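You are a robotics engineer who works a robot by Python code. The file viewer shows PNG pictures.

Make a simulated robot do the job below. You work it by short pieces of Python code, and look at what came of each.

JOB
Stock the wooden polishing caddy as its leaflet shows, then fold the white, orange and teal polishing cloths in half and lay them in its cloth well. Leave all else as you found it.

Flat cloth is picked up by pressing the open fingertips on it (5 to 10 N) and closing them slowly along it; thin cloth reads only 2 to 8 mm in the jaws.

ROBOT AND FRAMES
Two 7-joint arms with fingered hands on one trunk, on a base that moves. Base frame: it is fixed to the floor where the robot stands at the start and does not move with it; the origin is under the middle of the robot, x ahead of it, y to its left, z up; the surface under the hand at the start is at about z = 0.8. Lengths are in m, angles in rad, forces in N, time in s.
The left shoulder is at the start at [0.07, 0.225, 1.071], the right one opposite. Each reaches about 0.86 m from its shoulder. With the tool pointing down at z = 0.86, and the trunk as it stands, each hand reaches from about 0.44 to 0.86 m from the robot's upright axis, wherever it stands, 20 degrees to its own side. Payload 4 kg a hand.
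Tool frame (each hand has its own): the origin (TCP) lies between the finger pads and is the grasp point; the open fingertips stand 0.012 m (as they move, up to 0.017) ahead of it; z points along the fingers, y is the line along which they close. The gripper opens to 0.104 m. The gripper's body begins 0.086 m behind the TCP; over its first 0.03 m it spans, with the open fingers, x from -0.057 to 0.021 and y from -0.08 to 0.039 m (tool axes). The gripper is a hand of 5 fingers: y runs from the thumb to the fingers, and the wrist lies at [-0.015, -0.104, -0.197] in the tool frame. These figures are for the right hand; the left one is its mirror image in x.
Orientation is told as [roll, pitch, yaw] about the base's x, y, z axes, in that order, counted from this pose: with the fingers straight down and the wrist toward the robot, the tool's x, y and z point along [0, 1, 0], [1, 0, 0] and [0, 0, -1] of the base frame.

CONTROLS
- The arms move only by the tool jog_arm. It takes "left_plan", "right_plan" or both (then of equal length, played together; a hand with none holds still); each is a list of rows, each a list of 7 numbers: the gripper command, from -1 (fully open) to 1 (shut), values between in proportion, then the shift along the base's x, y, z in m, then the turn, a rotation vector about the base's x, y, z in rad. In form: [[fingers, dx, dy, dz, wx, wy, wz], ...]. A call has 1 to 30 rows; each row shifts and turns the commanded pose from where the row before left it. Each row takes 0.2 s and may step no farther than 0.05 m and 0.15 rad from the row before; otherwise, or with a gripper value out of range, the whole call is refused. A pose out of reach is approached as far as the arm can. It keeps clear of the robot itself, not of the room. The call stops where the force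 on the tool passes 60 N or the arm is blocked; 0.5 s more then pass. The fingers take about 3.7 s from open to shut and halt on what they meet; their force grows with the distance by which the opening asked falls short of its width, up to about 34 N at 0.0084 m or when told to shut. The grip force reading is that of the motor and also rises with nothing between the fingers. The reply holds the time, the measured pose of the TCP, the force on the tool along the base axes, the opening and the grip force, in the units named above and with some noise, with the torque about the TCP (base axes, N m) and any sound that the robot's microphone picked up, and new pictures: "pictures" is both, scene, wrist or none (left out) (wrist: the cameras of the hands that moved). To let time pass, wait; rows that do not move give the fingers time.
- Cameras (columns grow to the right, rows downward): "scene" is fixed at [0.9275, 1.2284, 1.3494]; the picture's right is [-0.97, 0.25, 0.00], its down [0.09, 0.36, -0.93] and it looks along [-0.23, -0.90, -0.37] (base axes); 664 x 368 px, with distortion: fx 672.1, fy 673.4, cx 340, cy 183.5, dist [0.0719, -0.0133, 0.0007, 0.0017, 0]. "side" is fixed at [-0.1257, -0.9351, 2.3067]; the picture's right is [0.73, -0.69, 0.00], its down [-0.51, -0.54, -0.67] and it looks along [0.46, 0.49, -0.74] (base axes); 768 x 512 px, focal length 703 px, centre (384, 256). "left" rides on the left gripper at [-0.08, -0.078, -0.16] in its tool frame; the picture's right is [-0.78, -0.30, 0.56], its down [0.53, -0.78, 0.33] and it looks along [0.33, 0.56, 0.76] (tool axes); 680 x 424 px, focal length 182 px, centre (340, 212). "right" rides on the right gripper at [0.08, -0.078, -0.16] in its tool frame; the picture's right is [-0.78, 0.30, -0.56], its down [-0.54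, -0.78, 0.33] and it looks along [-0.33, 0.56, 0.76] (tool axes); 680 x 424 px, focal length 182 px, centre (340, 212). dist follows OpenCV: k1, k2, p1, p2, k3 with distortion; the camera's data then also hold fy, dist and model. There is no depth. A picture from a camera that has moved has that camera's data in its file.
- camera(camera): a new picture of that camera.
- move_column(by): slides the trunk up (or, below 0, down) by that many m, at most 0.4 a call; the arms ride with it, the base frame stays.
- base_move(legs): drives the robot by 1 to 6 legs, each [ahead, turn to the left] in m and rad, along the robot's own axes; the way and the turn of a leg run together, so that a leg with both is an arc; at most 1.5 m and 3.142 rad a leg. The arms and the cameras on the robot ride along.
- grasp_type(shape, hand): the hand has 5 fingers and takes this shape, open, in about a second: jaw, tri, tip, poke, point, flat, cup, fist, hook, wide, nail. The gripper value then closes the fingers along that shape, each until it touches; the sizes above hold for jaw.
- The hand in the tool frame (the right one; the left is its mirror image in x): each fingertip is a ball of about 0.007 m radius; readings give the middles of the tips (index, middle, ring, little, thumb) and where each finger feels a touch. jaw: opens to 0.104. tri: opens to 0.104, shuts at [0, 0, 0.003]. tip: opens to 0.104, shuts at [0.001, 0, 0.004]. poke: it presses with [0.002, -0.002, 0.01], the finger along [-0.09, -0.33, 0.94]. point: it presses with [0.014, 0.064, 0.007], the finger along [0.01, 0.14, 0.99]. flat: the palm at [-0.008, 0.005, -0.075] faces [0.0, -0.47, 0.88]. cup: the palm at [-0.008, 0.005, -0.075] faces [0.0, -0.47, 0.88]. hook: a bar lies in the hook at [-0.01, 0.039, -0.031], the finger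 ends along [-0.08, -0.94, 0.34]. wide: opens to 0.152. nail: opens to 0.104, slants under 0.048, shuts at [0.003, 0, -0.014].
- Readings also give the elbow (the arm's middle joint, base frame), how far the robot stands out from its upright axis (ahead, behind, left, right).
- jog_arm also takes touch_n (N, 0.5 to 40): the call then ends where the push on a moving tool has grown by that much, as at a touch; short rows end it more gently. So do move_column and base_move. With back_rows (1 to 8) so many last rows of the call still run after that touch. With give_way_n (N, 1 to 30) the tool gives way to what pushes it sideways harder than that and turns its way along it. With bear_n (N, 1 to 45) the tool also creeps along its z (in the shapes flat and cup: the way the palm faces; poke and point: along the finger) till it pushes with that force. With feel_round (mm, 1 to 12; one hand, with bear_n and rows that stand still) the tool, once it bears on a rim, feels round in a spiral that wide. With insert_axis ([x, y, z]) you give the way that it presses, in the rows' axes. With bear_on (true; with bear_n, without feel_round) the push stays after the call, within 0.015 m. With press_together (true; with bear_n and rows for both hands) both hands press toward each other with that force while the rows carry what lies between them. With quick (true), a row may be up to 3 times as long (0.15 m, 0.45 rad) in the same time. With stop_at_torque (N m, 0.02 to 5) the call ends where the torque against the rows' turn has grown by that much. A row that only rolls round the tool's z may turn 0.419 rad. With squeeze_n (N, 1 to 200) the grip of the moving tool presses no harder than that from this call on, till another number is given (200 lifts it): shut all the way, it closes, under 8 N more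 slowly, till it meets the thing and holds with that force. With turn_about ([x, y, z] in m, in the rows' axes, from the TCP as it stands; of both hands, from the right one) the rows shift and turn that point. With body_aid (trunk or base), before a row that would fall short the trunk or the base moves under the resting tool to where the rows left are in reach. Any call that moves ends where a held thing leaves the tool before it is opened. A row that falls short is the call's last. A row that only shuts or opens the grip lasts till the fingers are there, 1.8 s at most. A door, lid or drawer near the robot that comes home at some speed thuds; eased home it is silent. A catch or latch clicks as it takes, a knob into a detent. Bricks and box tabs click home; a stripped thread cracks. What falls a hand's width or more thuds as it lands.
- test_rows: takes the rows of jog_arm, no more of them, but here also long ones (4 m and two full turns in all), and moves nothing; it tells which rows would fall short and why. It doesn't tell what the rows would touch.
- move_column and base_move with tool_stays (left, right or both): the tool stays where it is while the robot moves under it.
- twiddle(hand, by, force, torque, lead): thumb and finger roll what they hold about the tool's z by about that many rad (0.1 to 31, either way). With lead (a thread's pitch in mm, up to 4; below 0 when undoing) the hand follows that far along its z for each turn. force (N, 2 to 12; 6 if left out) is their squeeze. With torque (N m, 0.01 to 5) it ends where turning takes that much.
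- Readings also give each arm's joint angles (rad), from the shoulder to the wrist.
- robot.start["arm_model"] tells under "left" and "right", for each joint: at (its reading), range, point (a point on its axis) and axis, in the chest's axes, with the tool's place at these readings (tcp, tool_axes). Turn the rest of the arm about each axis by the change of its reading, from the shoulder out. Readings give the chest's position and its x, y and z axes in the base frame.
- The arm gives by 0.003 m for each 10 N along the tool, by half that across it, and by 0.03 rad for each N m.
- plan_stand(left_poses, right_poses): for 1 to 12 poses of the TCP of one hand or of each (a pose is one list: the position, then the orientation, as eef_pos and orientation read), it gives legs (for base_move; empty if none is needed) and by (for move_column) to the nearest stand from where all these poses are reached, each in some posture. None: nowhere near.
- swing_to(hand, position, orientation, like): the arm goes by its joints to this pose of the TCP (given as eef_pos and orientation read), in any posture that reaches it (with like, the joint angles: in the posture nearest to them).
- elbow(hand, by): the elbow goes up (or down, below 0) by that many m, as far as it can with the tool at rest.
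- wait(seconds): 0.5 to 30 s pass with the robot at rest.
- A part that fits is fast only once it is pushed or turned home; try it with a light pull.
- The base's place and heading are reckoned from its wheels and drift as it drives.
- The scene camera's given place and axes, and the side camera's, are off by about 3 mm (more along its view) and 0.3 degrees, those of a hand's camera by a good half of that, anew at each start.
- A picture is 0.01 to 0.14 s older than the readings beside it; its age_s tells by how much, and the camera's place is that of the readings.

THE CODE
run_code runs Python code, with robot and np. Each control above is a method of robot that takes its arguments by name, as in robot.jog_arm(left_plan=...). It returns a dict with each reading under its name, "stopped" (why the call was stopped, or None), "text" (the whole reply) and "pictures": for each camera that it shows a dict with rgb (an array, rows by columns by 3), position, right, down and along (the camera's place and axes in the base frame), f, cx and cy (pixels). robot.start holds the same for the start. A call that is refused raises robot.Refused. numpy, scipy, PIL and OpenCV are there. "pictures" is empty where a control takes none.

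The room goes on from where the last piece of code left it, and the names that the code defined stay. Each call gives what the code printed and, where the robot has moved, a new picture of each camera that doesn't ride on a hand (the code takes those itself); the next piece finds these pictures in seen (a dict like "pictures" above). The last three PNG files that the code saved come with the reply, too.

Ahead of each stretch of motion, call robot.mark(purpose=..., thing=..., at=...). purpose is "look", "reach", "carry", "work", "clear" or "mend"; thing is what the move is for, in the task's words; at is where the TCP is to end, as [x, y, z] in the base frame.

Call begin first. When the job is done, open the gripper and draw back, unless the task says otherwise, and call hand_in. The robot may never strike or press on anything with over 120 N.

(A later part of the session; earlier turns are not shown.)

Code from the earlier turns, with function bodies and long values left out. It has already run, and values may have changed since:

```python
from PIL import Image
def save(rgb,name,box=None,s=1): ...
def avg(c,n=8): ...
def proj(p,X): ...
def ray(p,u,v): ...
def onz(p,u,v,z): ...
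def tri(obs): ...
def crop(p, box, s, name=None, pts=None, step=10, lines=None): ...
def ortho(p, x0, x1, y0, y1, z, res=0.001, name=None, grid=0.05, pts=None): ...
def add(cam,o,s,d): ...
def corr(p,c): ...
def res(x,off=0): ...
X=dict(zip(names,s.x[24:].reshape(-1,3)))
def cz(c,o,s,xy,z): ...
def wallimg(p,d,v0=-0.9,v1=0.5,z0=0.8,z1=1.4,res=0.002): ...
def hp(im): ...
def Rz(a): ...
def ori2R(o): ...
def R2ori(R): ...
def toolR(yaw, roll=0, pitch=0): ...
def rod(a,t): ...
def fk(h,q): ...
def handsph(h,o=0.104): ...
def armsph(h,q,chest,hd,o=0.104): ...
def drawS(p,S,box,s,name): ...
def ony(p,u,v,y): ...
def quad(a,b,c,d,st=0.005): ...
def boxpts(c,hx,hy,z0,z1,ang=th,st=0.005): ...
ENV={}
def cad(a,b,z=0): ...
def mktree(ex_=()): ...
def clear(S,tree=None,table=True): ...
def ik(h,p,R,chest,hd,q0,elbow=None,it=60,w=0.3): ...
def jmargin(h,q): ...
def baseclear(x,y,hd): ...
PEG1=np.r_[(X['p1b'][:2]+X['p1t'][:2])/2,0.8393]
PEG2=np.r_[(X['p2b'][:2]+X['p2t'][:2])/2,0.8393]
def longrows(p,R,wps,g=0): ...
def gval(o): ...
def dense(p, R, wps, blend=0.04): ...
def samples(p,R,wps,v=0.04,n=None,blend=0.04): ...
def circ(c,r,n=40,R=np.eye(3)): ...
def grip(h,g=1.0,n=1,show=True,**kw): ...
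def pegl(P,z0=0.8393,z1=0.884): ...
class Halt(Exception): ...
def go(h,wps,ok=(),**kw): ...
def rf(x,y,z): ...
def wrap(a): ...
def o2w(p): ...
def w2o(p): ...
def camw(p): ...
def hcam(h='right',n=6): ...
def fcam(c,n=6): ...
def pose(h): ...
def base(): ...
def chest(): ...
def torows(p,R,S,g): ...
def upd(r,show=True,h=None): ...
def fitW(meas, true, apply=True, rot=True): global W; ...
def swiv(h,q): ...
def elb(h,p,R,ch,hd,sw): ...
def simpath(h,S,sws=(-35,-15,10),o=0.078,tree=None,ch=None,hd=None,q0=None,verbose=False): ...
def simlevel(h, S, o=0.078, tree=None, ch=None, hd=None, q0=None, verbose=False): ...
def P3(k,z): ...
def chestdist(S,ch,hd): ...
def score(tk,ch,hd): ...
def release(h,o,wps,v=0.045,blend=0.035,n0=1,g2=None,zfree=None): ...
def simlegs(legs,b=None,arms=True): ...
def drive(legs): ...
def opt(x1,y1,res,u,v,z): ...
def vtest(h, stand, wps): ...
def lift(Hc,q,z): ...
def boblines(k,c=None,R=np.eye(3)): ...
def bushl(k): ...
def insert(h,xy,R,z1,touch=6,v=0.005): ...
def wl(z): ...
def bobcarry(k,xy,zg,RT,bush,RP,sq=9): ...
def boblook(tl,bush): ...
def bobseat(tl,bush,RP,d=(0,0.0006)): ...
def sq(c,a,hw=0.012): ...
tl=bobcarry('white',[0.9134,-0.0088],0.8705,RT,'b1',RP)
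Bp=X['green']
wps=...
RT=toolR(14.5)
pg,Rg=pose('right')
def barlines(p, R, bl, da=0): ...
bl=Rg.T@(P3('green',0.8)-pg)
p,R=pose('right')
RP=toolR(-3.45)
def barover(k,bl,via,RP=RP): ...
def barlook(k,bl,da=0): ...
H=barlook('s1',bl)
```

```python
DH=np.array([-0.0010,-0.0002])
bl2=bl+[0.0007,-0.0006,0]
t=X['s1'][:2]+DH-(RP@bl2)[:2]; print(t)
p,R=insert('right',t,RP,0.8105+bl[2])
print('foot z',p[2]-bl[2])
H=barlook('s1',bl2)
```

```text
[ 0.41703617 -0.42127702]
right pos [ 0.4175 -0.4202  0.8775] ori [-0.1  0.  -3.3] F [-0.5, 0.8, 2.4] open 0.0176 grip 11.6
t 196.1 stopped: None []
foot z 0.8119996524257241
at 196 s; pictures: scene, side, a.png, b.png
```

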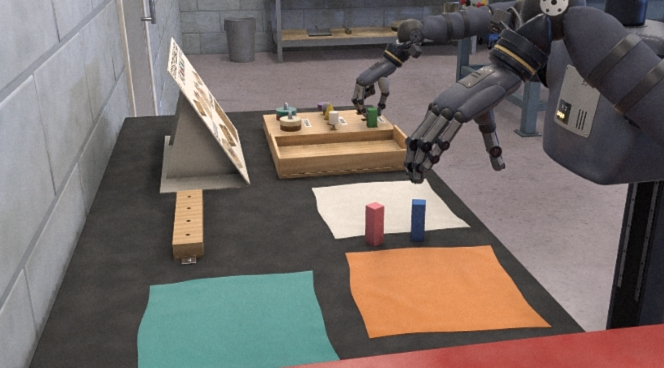

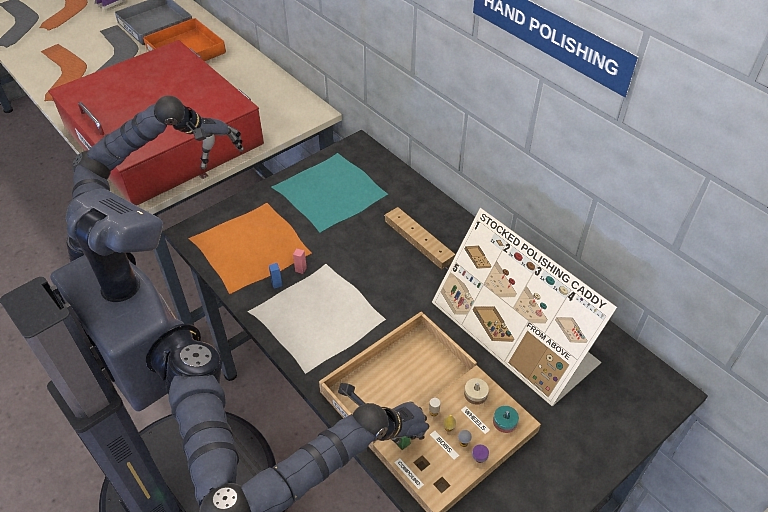

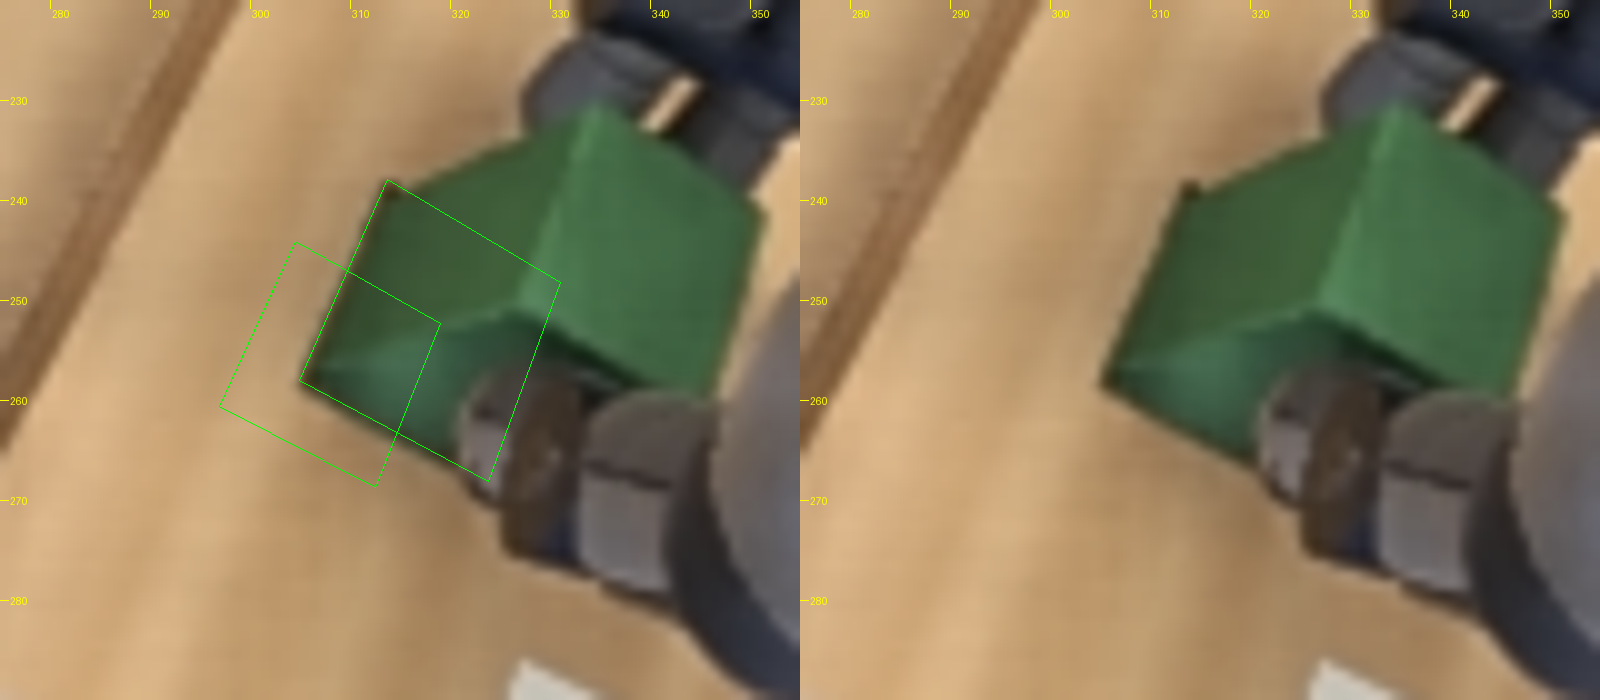

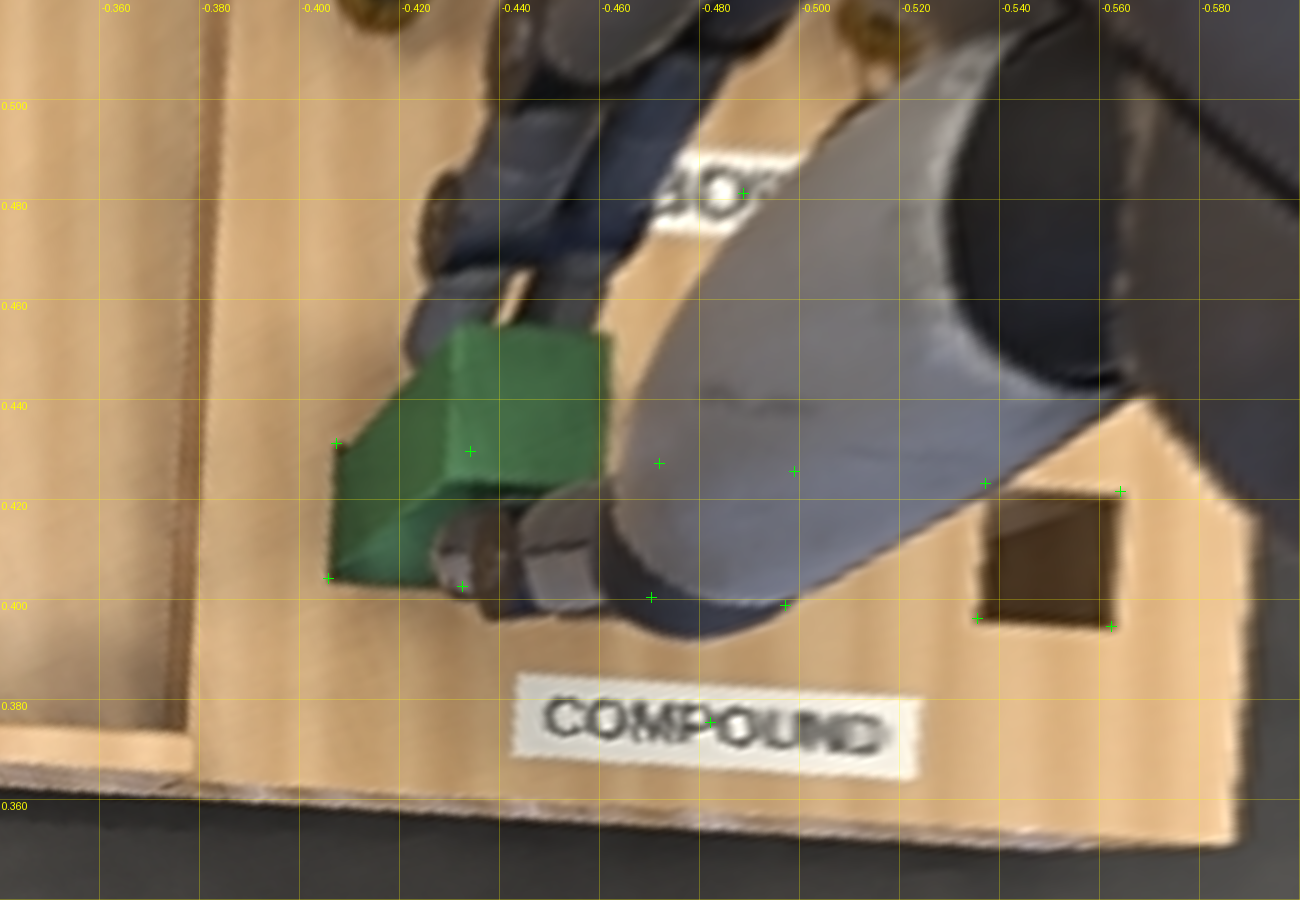

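```python
ENV['green']=boxpts(X['s1'],.012,.012,0.84,0.887); TREE=mktree()
Bp=X['blue']; RT=toolR(67.6)
wps=[(np.r_[p[:2],0.94],R,0.03),([0.52,-0.12,0.95],toolR(30),0.12),(np.r_[Bp[:2]+[0,-0.015],0.945],RT,0.025),(np.r_[Bp[:2],0.897],RT)]
simlevel('right',samples(p,R,wps,0.045)[3:],o=0.05); go('right',wps,test=True,v=0.045)
robot.mark(purpose='reach',thing='blue compound bar',at=[float(a) for a in w2o(np.r_[Bp[:2],0.866])])
r=release('right',0.047,wps)
H=hcam()
crop(H,(270,190,390,310),8,'a.png',lines=[sq(X['blue'],67.6),sq(P3('blue',0.8),67.6)])
ortho(H,0.48,0.62,0.14,0.21,0.8745,0.0001,'c.png',grid=0.01,pts=sq(X['blue'],67.6)+sq(X['pink'],26))
```

```text
level hand 0.019 (sph 1,row 13) arm 0.135 (sph 21,row 8) jm 0.29 (j4,row 4) err 0.0000 D 0.32..0.40
17 ['every row is in reach', 'right fingertips at the last pose, as now bent (base frame): [[0.577, 0.144, 0.892], [0.592, 0.136, 0.892], [0.596, 0.11, 0.962], [0.606, 0.102, 0.966], [0.568, 0.109, 0.893]]']
right pos [0.5098 0.1747 0.8954] ori [ 0.2 -0.1 67.2] F [-0.3, 0.5, 0.7] open 0.0474 grip 0.1
t 201.1 stopped: None []
at 201 s; pictures: scene, side, a.png, c.png
```

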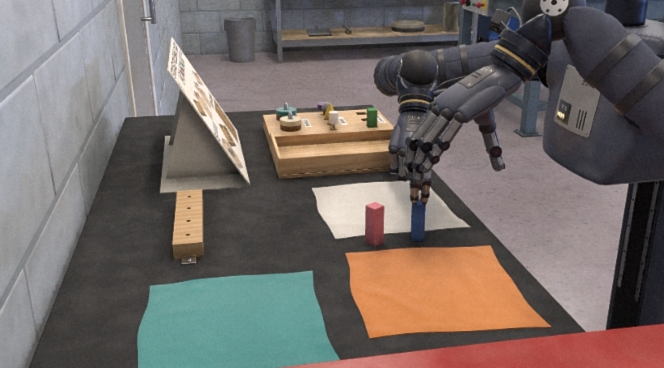

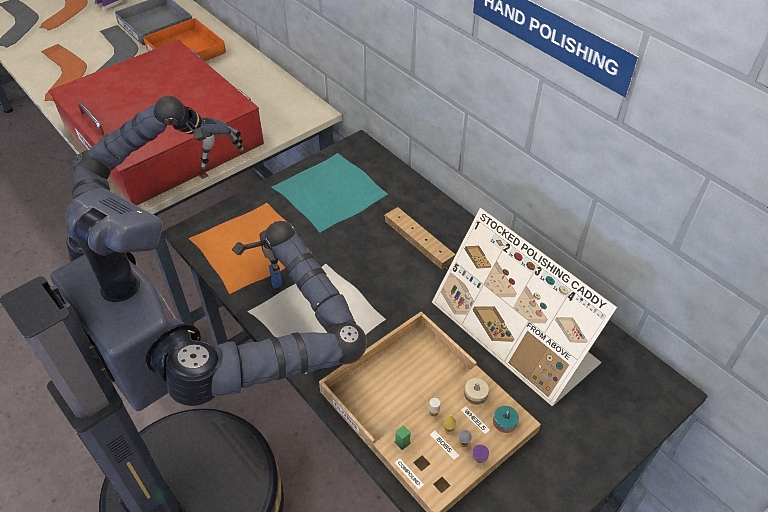

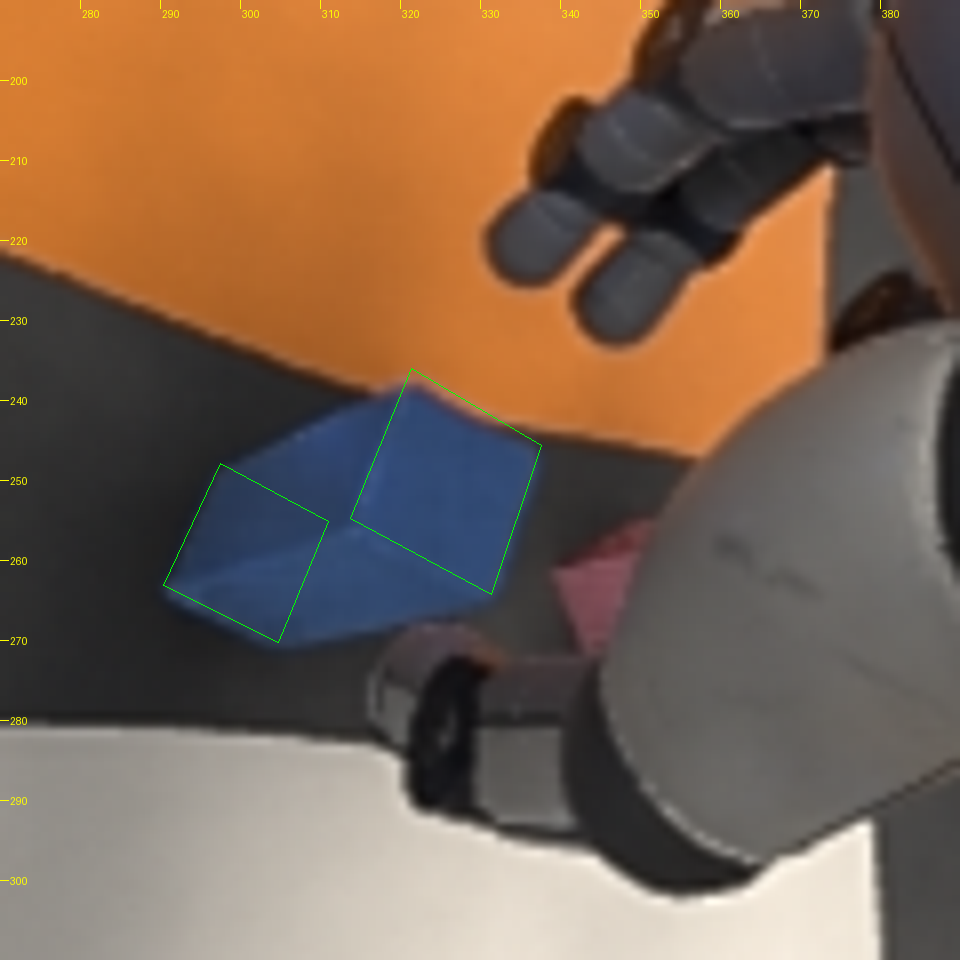

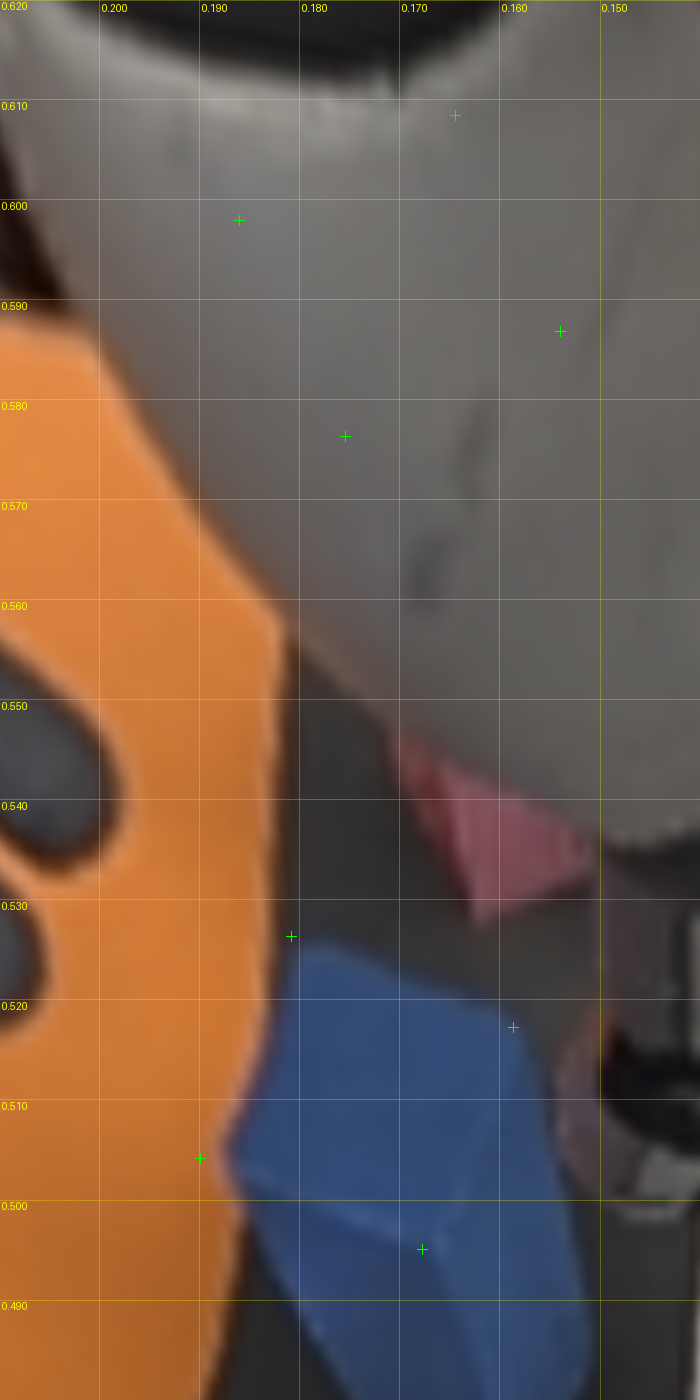

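```python
bc=np.array([0.5108,0.1731,0.8]); RT=toolR(68)
r=go('right',[(np.r_[bc[:2]+[0.0002,0.0005],0.866],RT)],v=0.012)
r=grip('right',1.0,3,squeeze_n=12)
pg,Rg=pose('right'); bl=Rg.T@(bc-pg); print(bl)
robot.mark(purpose='carry',thing='blue compound bar',at=[float(a) for a in w2o(P3('s2',0.878))])
barover('s2',bl,[(pg+[0,0,0.095],RT,0.05),([0.47,-0.15,0.98],toolR(25),0.1),([0.418,-0.40,0.98],RP,0.03)])
H=barlook('s2',bl)
```

```text
right pos [0.5122 0.1732 0.8662] ori [-0.2 -0.2 68.2] F [-0.6, 1.5, 0.4] open 0.0474 grip 0.0
t 202.4 stopped: None []
right pos [0.5121 0.1731 0.8664] ori [-0.2 -0.2 68.2] F [-0.5, 1.6, 0.6] open 0.0172 grip 12.5
t 204.5 stopped: None []
{'right_fingertips': [[0.0084, 0.0146, 0.0043], [-0.0076, 0.0149, 0.0035], [-0.0244, -0.007, -0.0628], [-0.0362, -0.0071, -0.0678], [0.0001, -0.0206, 0.0031]], 'right_touch': [[0.0083, 0.0101, 0.0031], [-0.0075, 0.0109, 0.0047], None, None, [-0.0004, -0.0148, 0.0022]]}
[ 0.00134734 -0.00077515  0.06639369]
right pos [ 0.4134 -0.4865  0.9123] ori [ 0.1  0.3 -3.5] F [0.1, -0.3, -0.1] open 0.0176 grip 11.6
t 208.9 stopped: None []
at 209 s; pictures: scene, side, a.png, b.png
```

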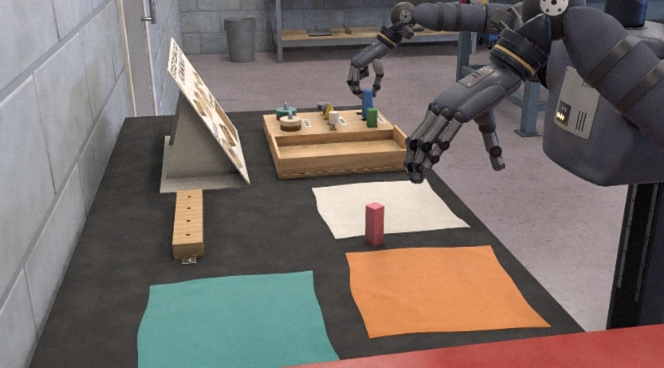

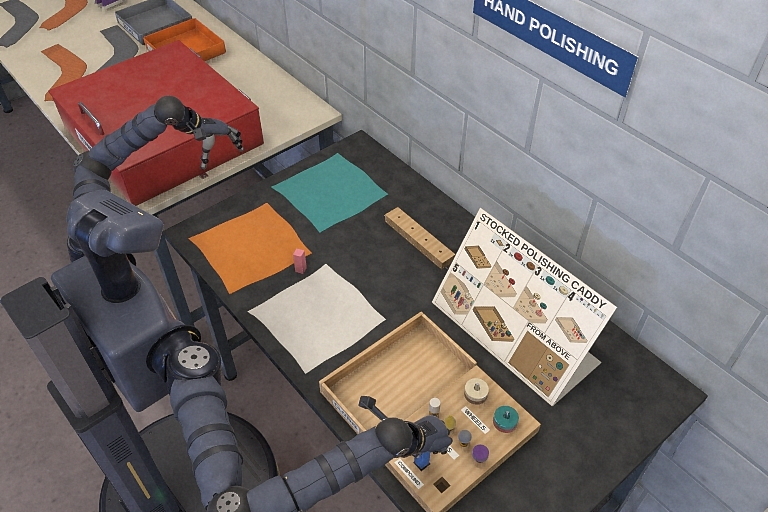

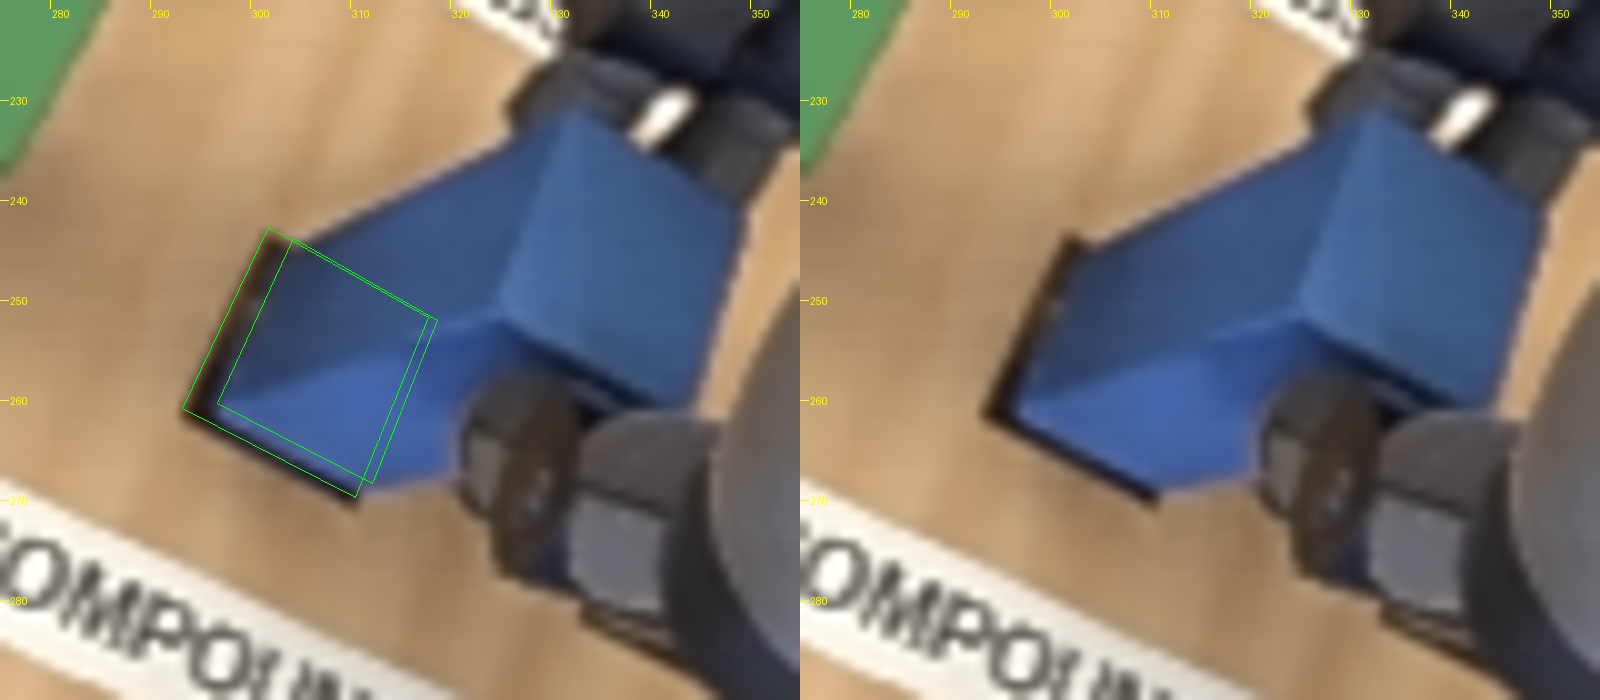

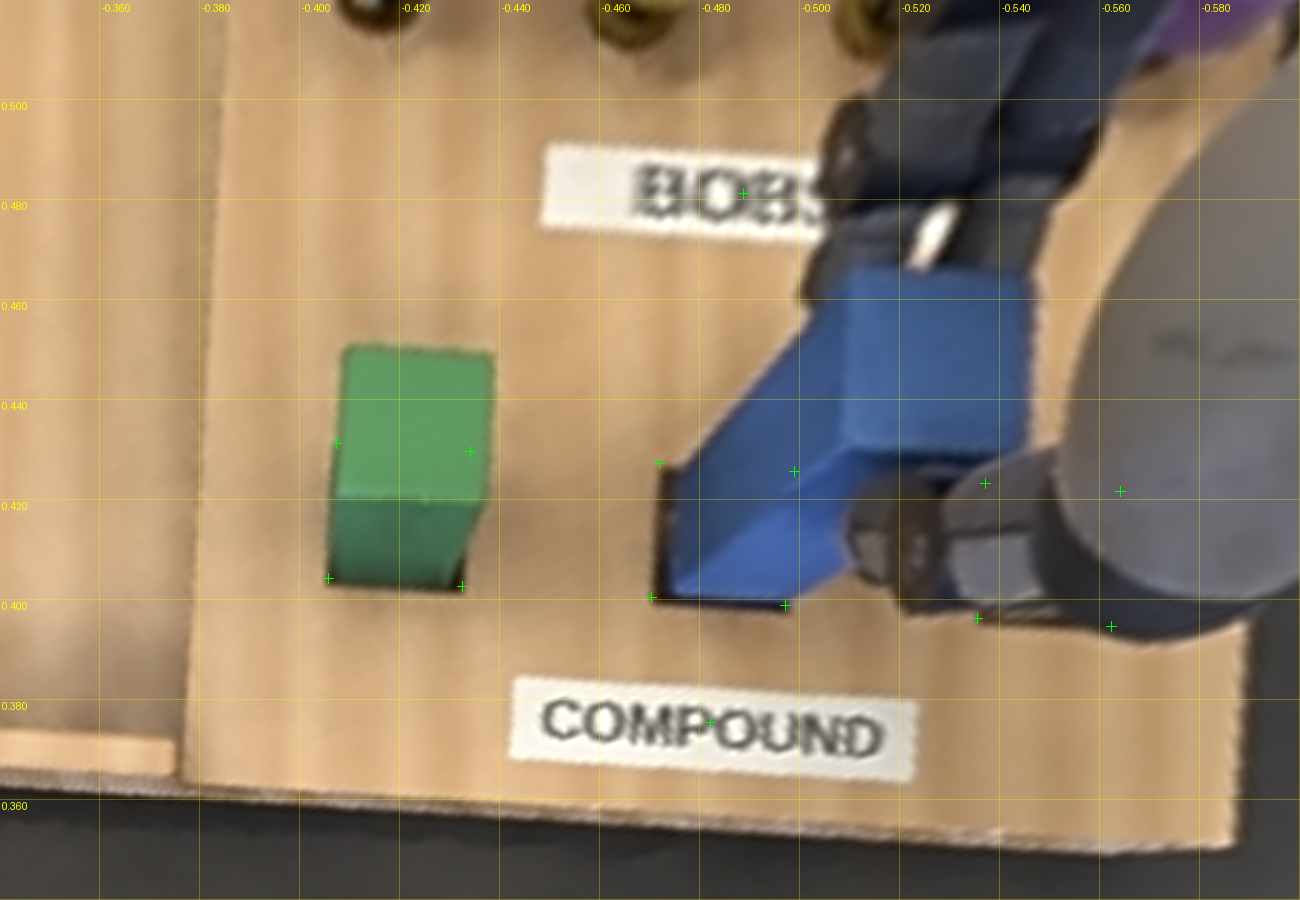

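```python
bl2=bl+[0.0002,-0.0014,0]
t=X['s2'][:2]+[-0.0011,-0.0001]-(RP@bl2)[:2]; print(t)
p,R=insert('right',t,RP,0.8105+bl[2])
print('foot z',p[2]-bl[2]); assert p[2]-bl[2]<0.8145
ENV['blue']=boxpts(X['s2'],.012,.012,0.84,0.887); TREE=mktree()
Bp=X['pink']+[0,-0.001,0]; RT=toolR(26)
wps=[(np.r_[p[:2],0.945],R,0.03),([0.53,-0.15,0.95],toolR(12),0.12),(np.r_[Bp[:2]+[-0.003,-0.015],0.945],RT,0.025),(np.r_[Bp[:2],0.897],RT)]
robot.mark(purpose='reach',thing='pink compound bar',at=[float(a) for a in w2o(np.r_[Bp[:2],0.866])])
r=release('right',0.047,wps)
H=hcam()
crop(H,(270,190,390,310),8,'a.png',lines=[sq(Bp,26),sq(np.r_[Bp[:2],0.8],26)])
ortho(H,0.56,0.62,0.14,0.20,0.8745,0.0001,'c.png',grid=0.01,pts=sq(Bp,26))
```

```text
[ 0.41408589 -0.48629043]
right pos [ 0.4143 -0.4859  0.8777] ori [ 0.  -0.2 -3.5] F [-1.2, 0.1, 2.1] open 0.0176 grip 12.0
t 211.1 stopped: None []
foot z 0.8113063126583863
right pos [0.5915 0.1688 0.8969] ori [ 0.1  0.1 26.2] F [-0.2, 0.2, 0.1] open 0.0466 grip 0.1
t 217.1 stopped: None []
at 217 s; pictures: scene, side, a.png, c.png
```

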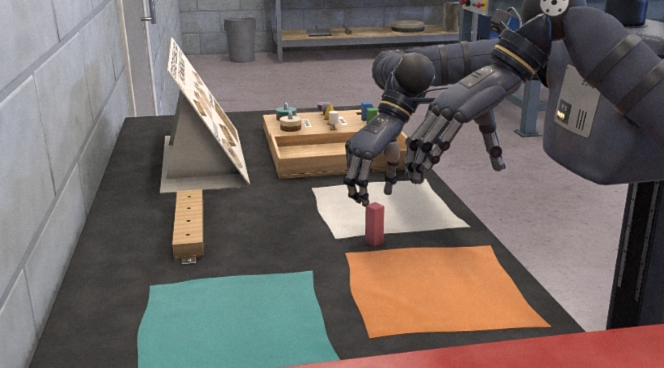

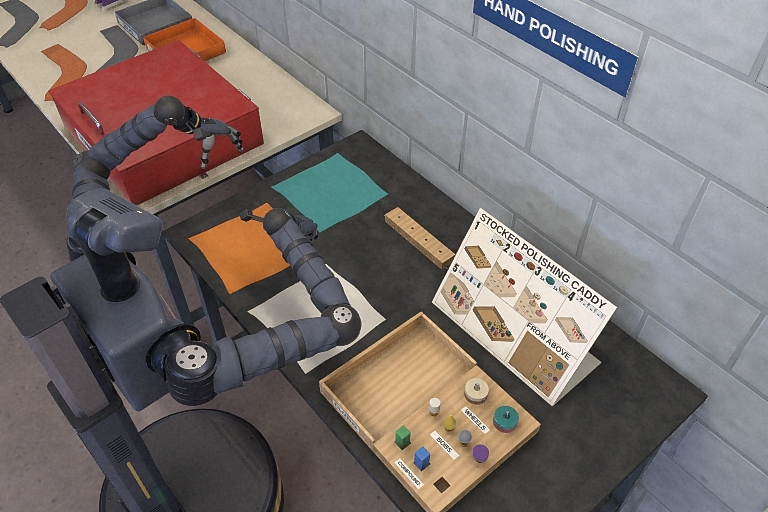

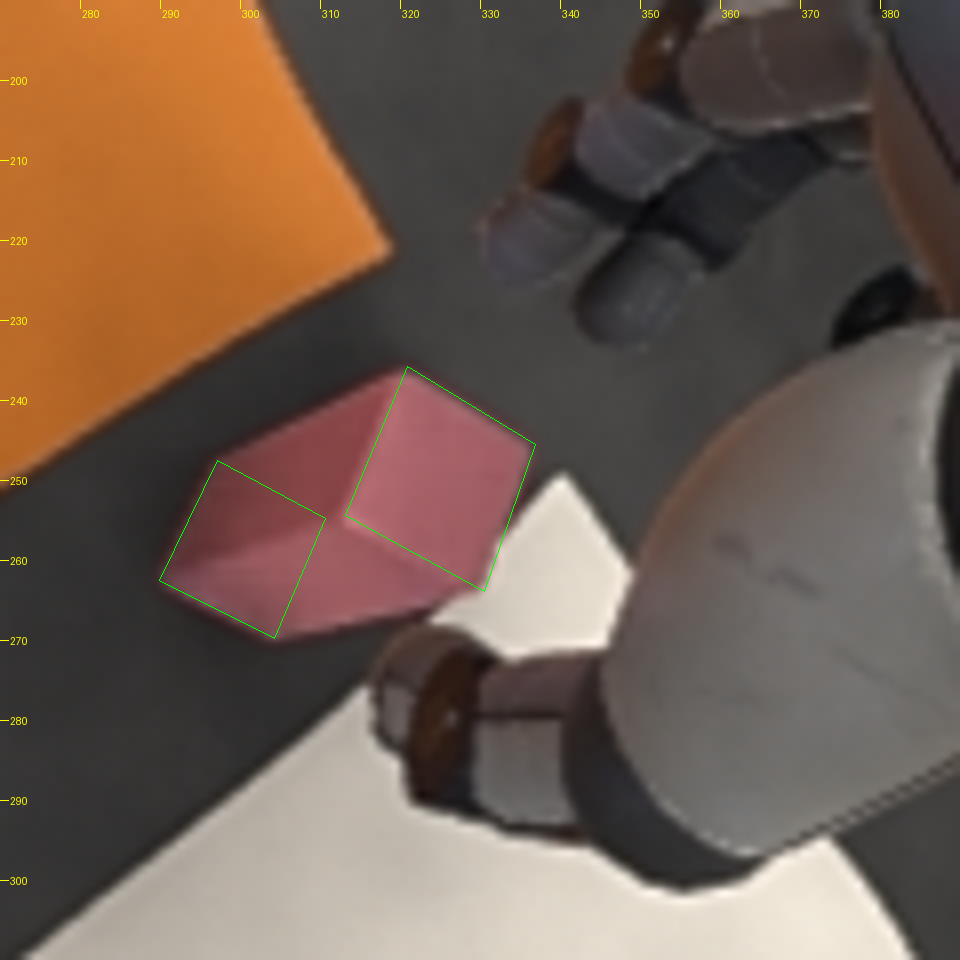

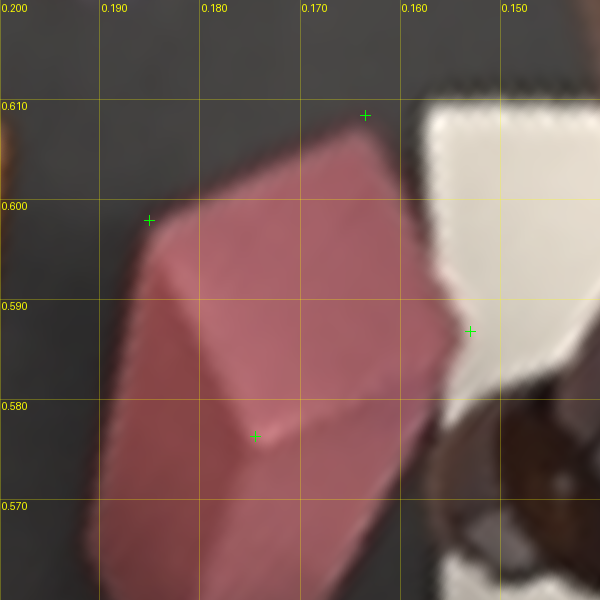

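```python
bc=np.array([0.5917,0.1692,0.8]); RT=toolR(26)
r=go('right',[(np.r_[bc[:2]+[0.0004,0.0004],0.866],RT)],v=0.012)
r=grip('right',1.0,3,squeeze_n=12)
pg,Rg=pose('right'); bl=Rg.T@(bc-pg); print(bl)
robot.mark(purpose='carry',thing='pink compound bar',at=[float(a) for a in w2o(P3('s3',0.878))])
barover('s3',bl,[(pg+[0,0,0.095],RT,0.05),([0.48,-0.18,0.98],toolR(10),0.1),([0.415,-0.44,0.98],RP,0.03)])
H=barlook('s3',bl)
```

```text
right pos [0.5924 0.1695 0.866 ] ori [ 0.1  0.1 26.2] F [-0.5, 0.3, 0.9] open 0.0466 grip 0.1
t 218.5 stopped: None []
right pos [0.5924 0.1695 0.8657] ori [ 0.1  0.1 26.2] F [-0.4, 0.3, 0.9] open 0.0196 grip 12.0
t 220.6 stopped: None []
{'right_fingertips': [[0.0092, 0.0141, 0.0044], [-0.0082, 0.0137, 0.005], [-0.0238, -0.0065, -0.0632], [-0.0356, -0.0071, -0.0684], [-0.0005, -0.0208, 0.0026]], 'right_touch': [[0.0087, 0.0088, 0.0038], [-0.008, 0.0091, 0.0043], None, None, [-0.0001, -0.0162, 0.0028]]}
[-0.00008636 -0.00060863  0.06570131]
right pos [ 0.4096 -0.5504  0.9121] ori [-0.2 -0.1 -3.6] F [0.5, 1.1, -0.4] open 0.0196 grip 12.0
t 225.4 stopped: None []
at 225 s; pictures: scene, side, a.png, b.png
```

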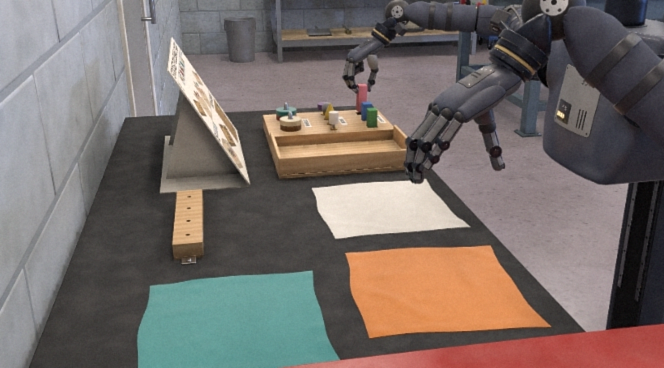

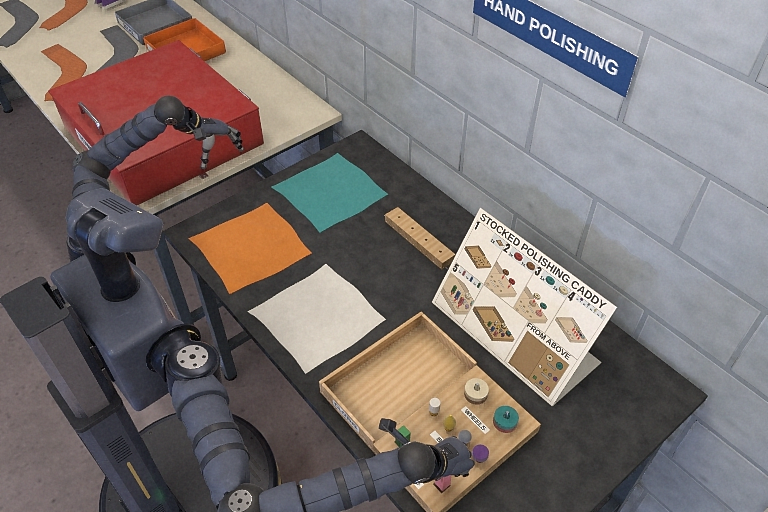

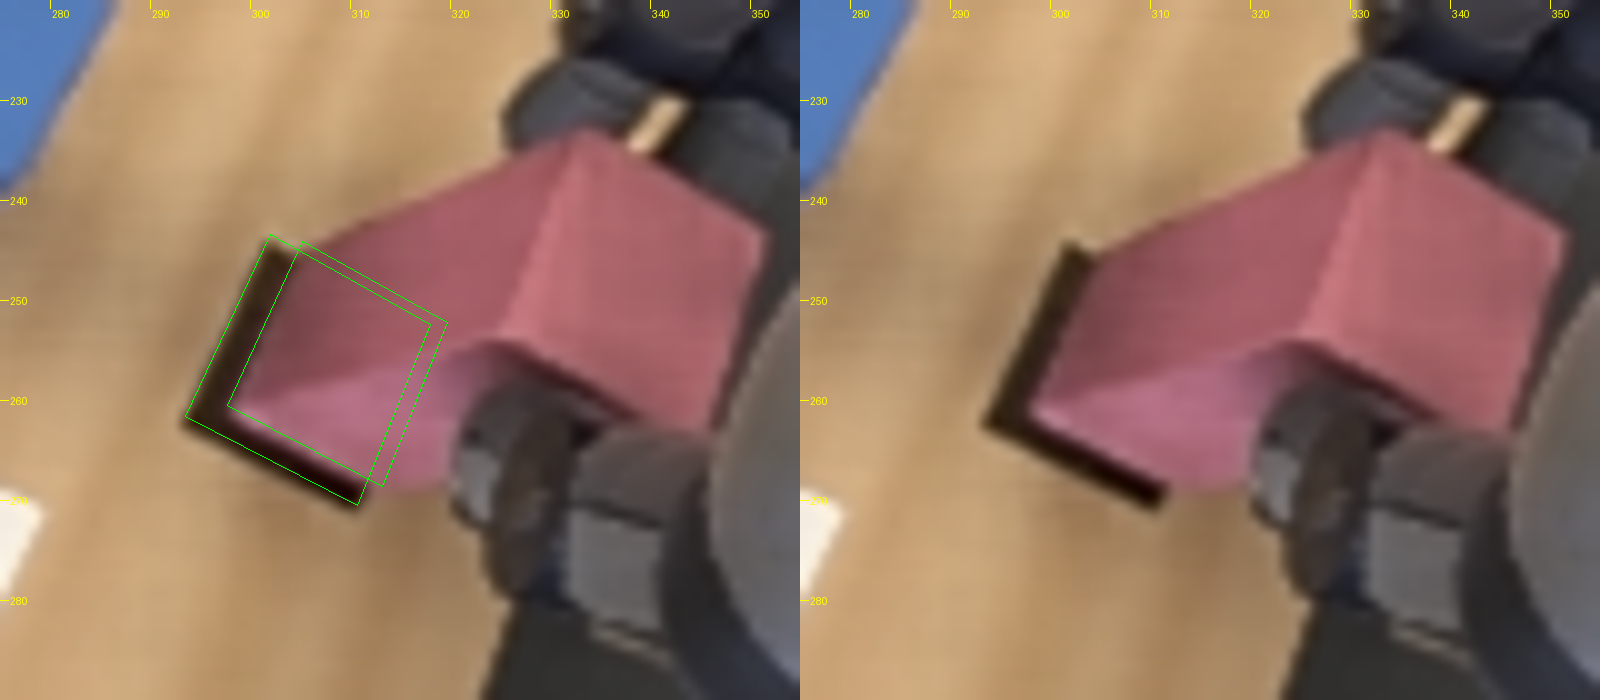

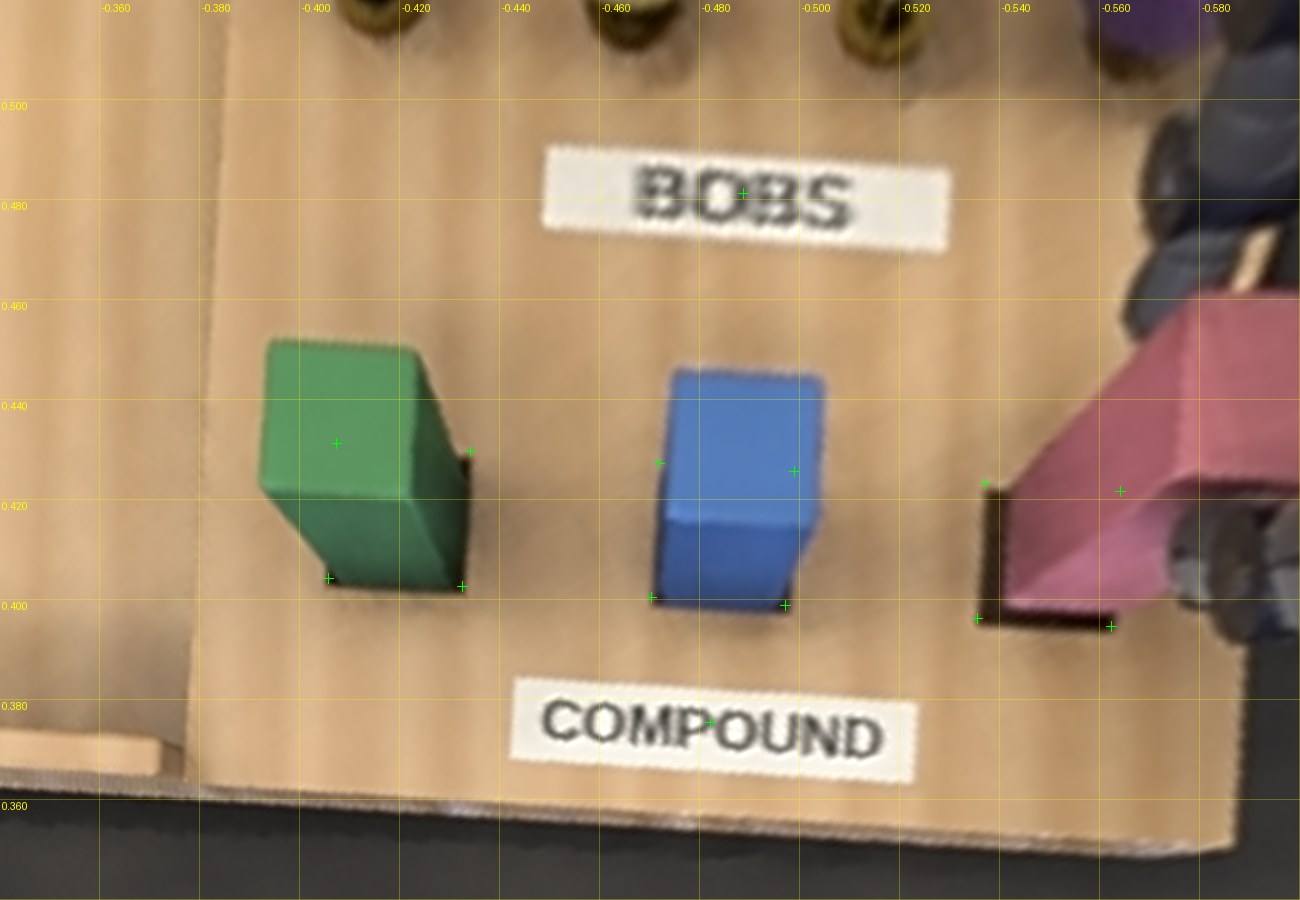

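```python
bl2=bl+[-0.0006,-0.0006,0]; RP2=toolR(-3.45,0,1.8)
t=X['s3'][:2]+[-0.0013,0.0]-(RP2@bl2)[:2]; print(t)
p,R=insert('right',t,RP2,0.8105+bl[2])
print('foot z',p[2]-bl[2])
ENV['pink']=boxpts(X['s3'],.012,.012,0.84,0.887)
ENV['wheels']=np.vstack([boxpts(P,0.025,0.025,0.84,0.868) for P in(PEG1,PEG2)]); TREE=mktree()
Sd=fcam('side',10)
ortho(Sd,0.33,1.05,-0.45,0.56,0.8015,0.0007,'a.png')
```

```text
[ 0.41099261 -0.54922718]
right pos [ 0.4112 -0.5493  0.877 ] ori [-0.4  1.8 -3.6] F [0.2, 1.0, 0.7] open 0.0196 grip 11.8
t 228.1 stopped: None []
foot z 0.811298692648237
at 228 s; pictures: scene, side, a.png
```

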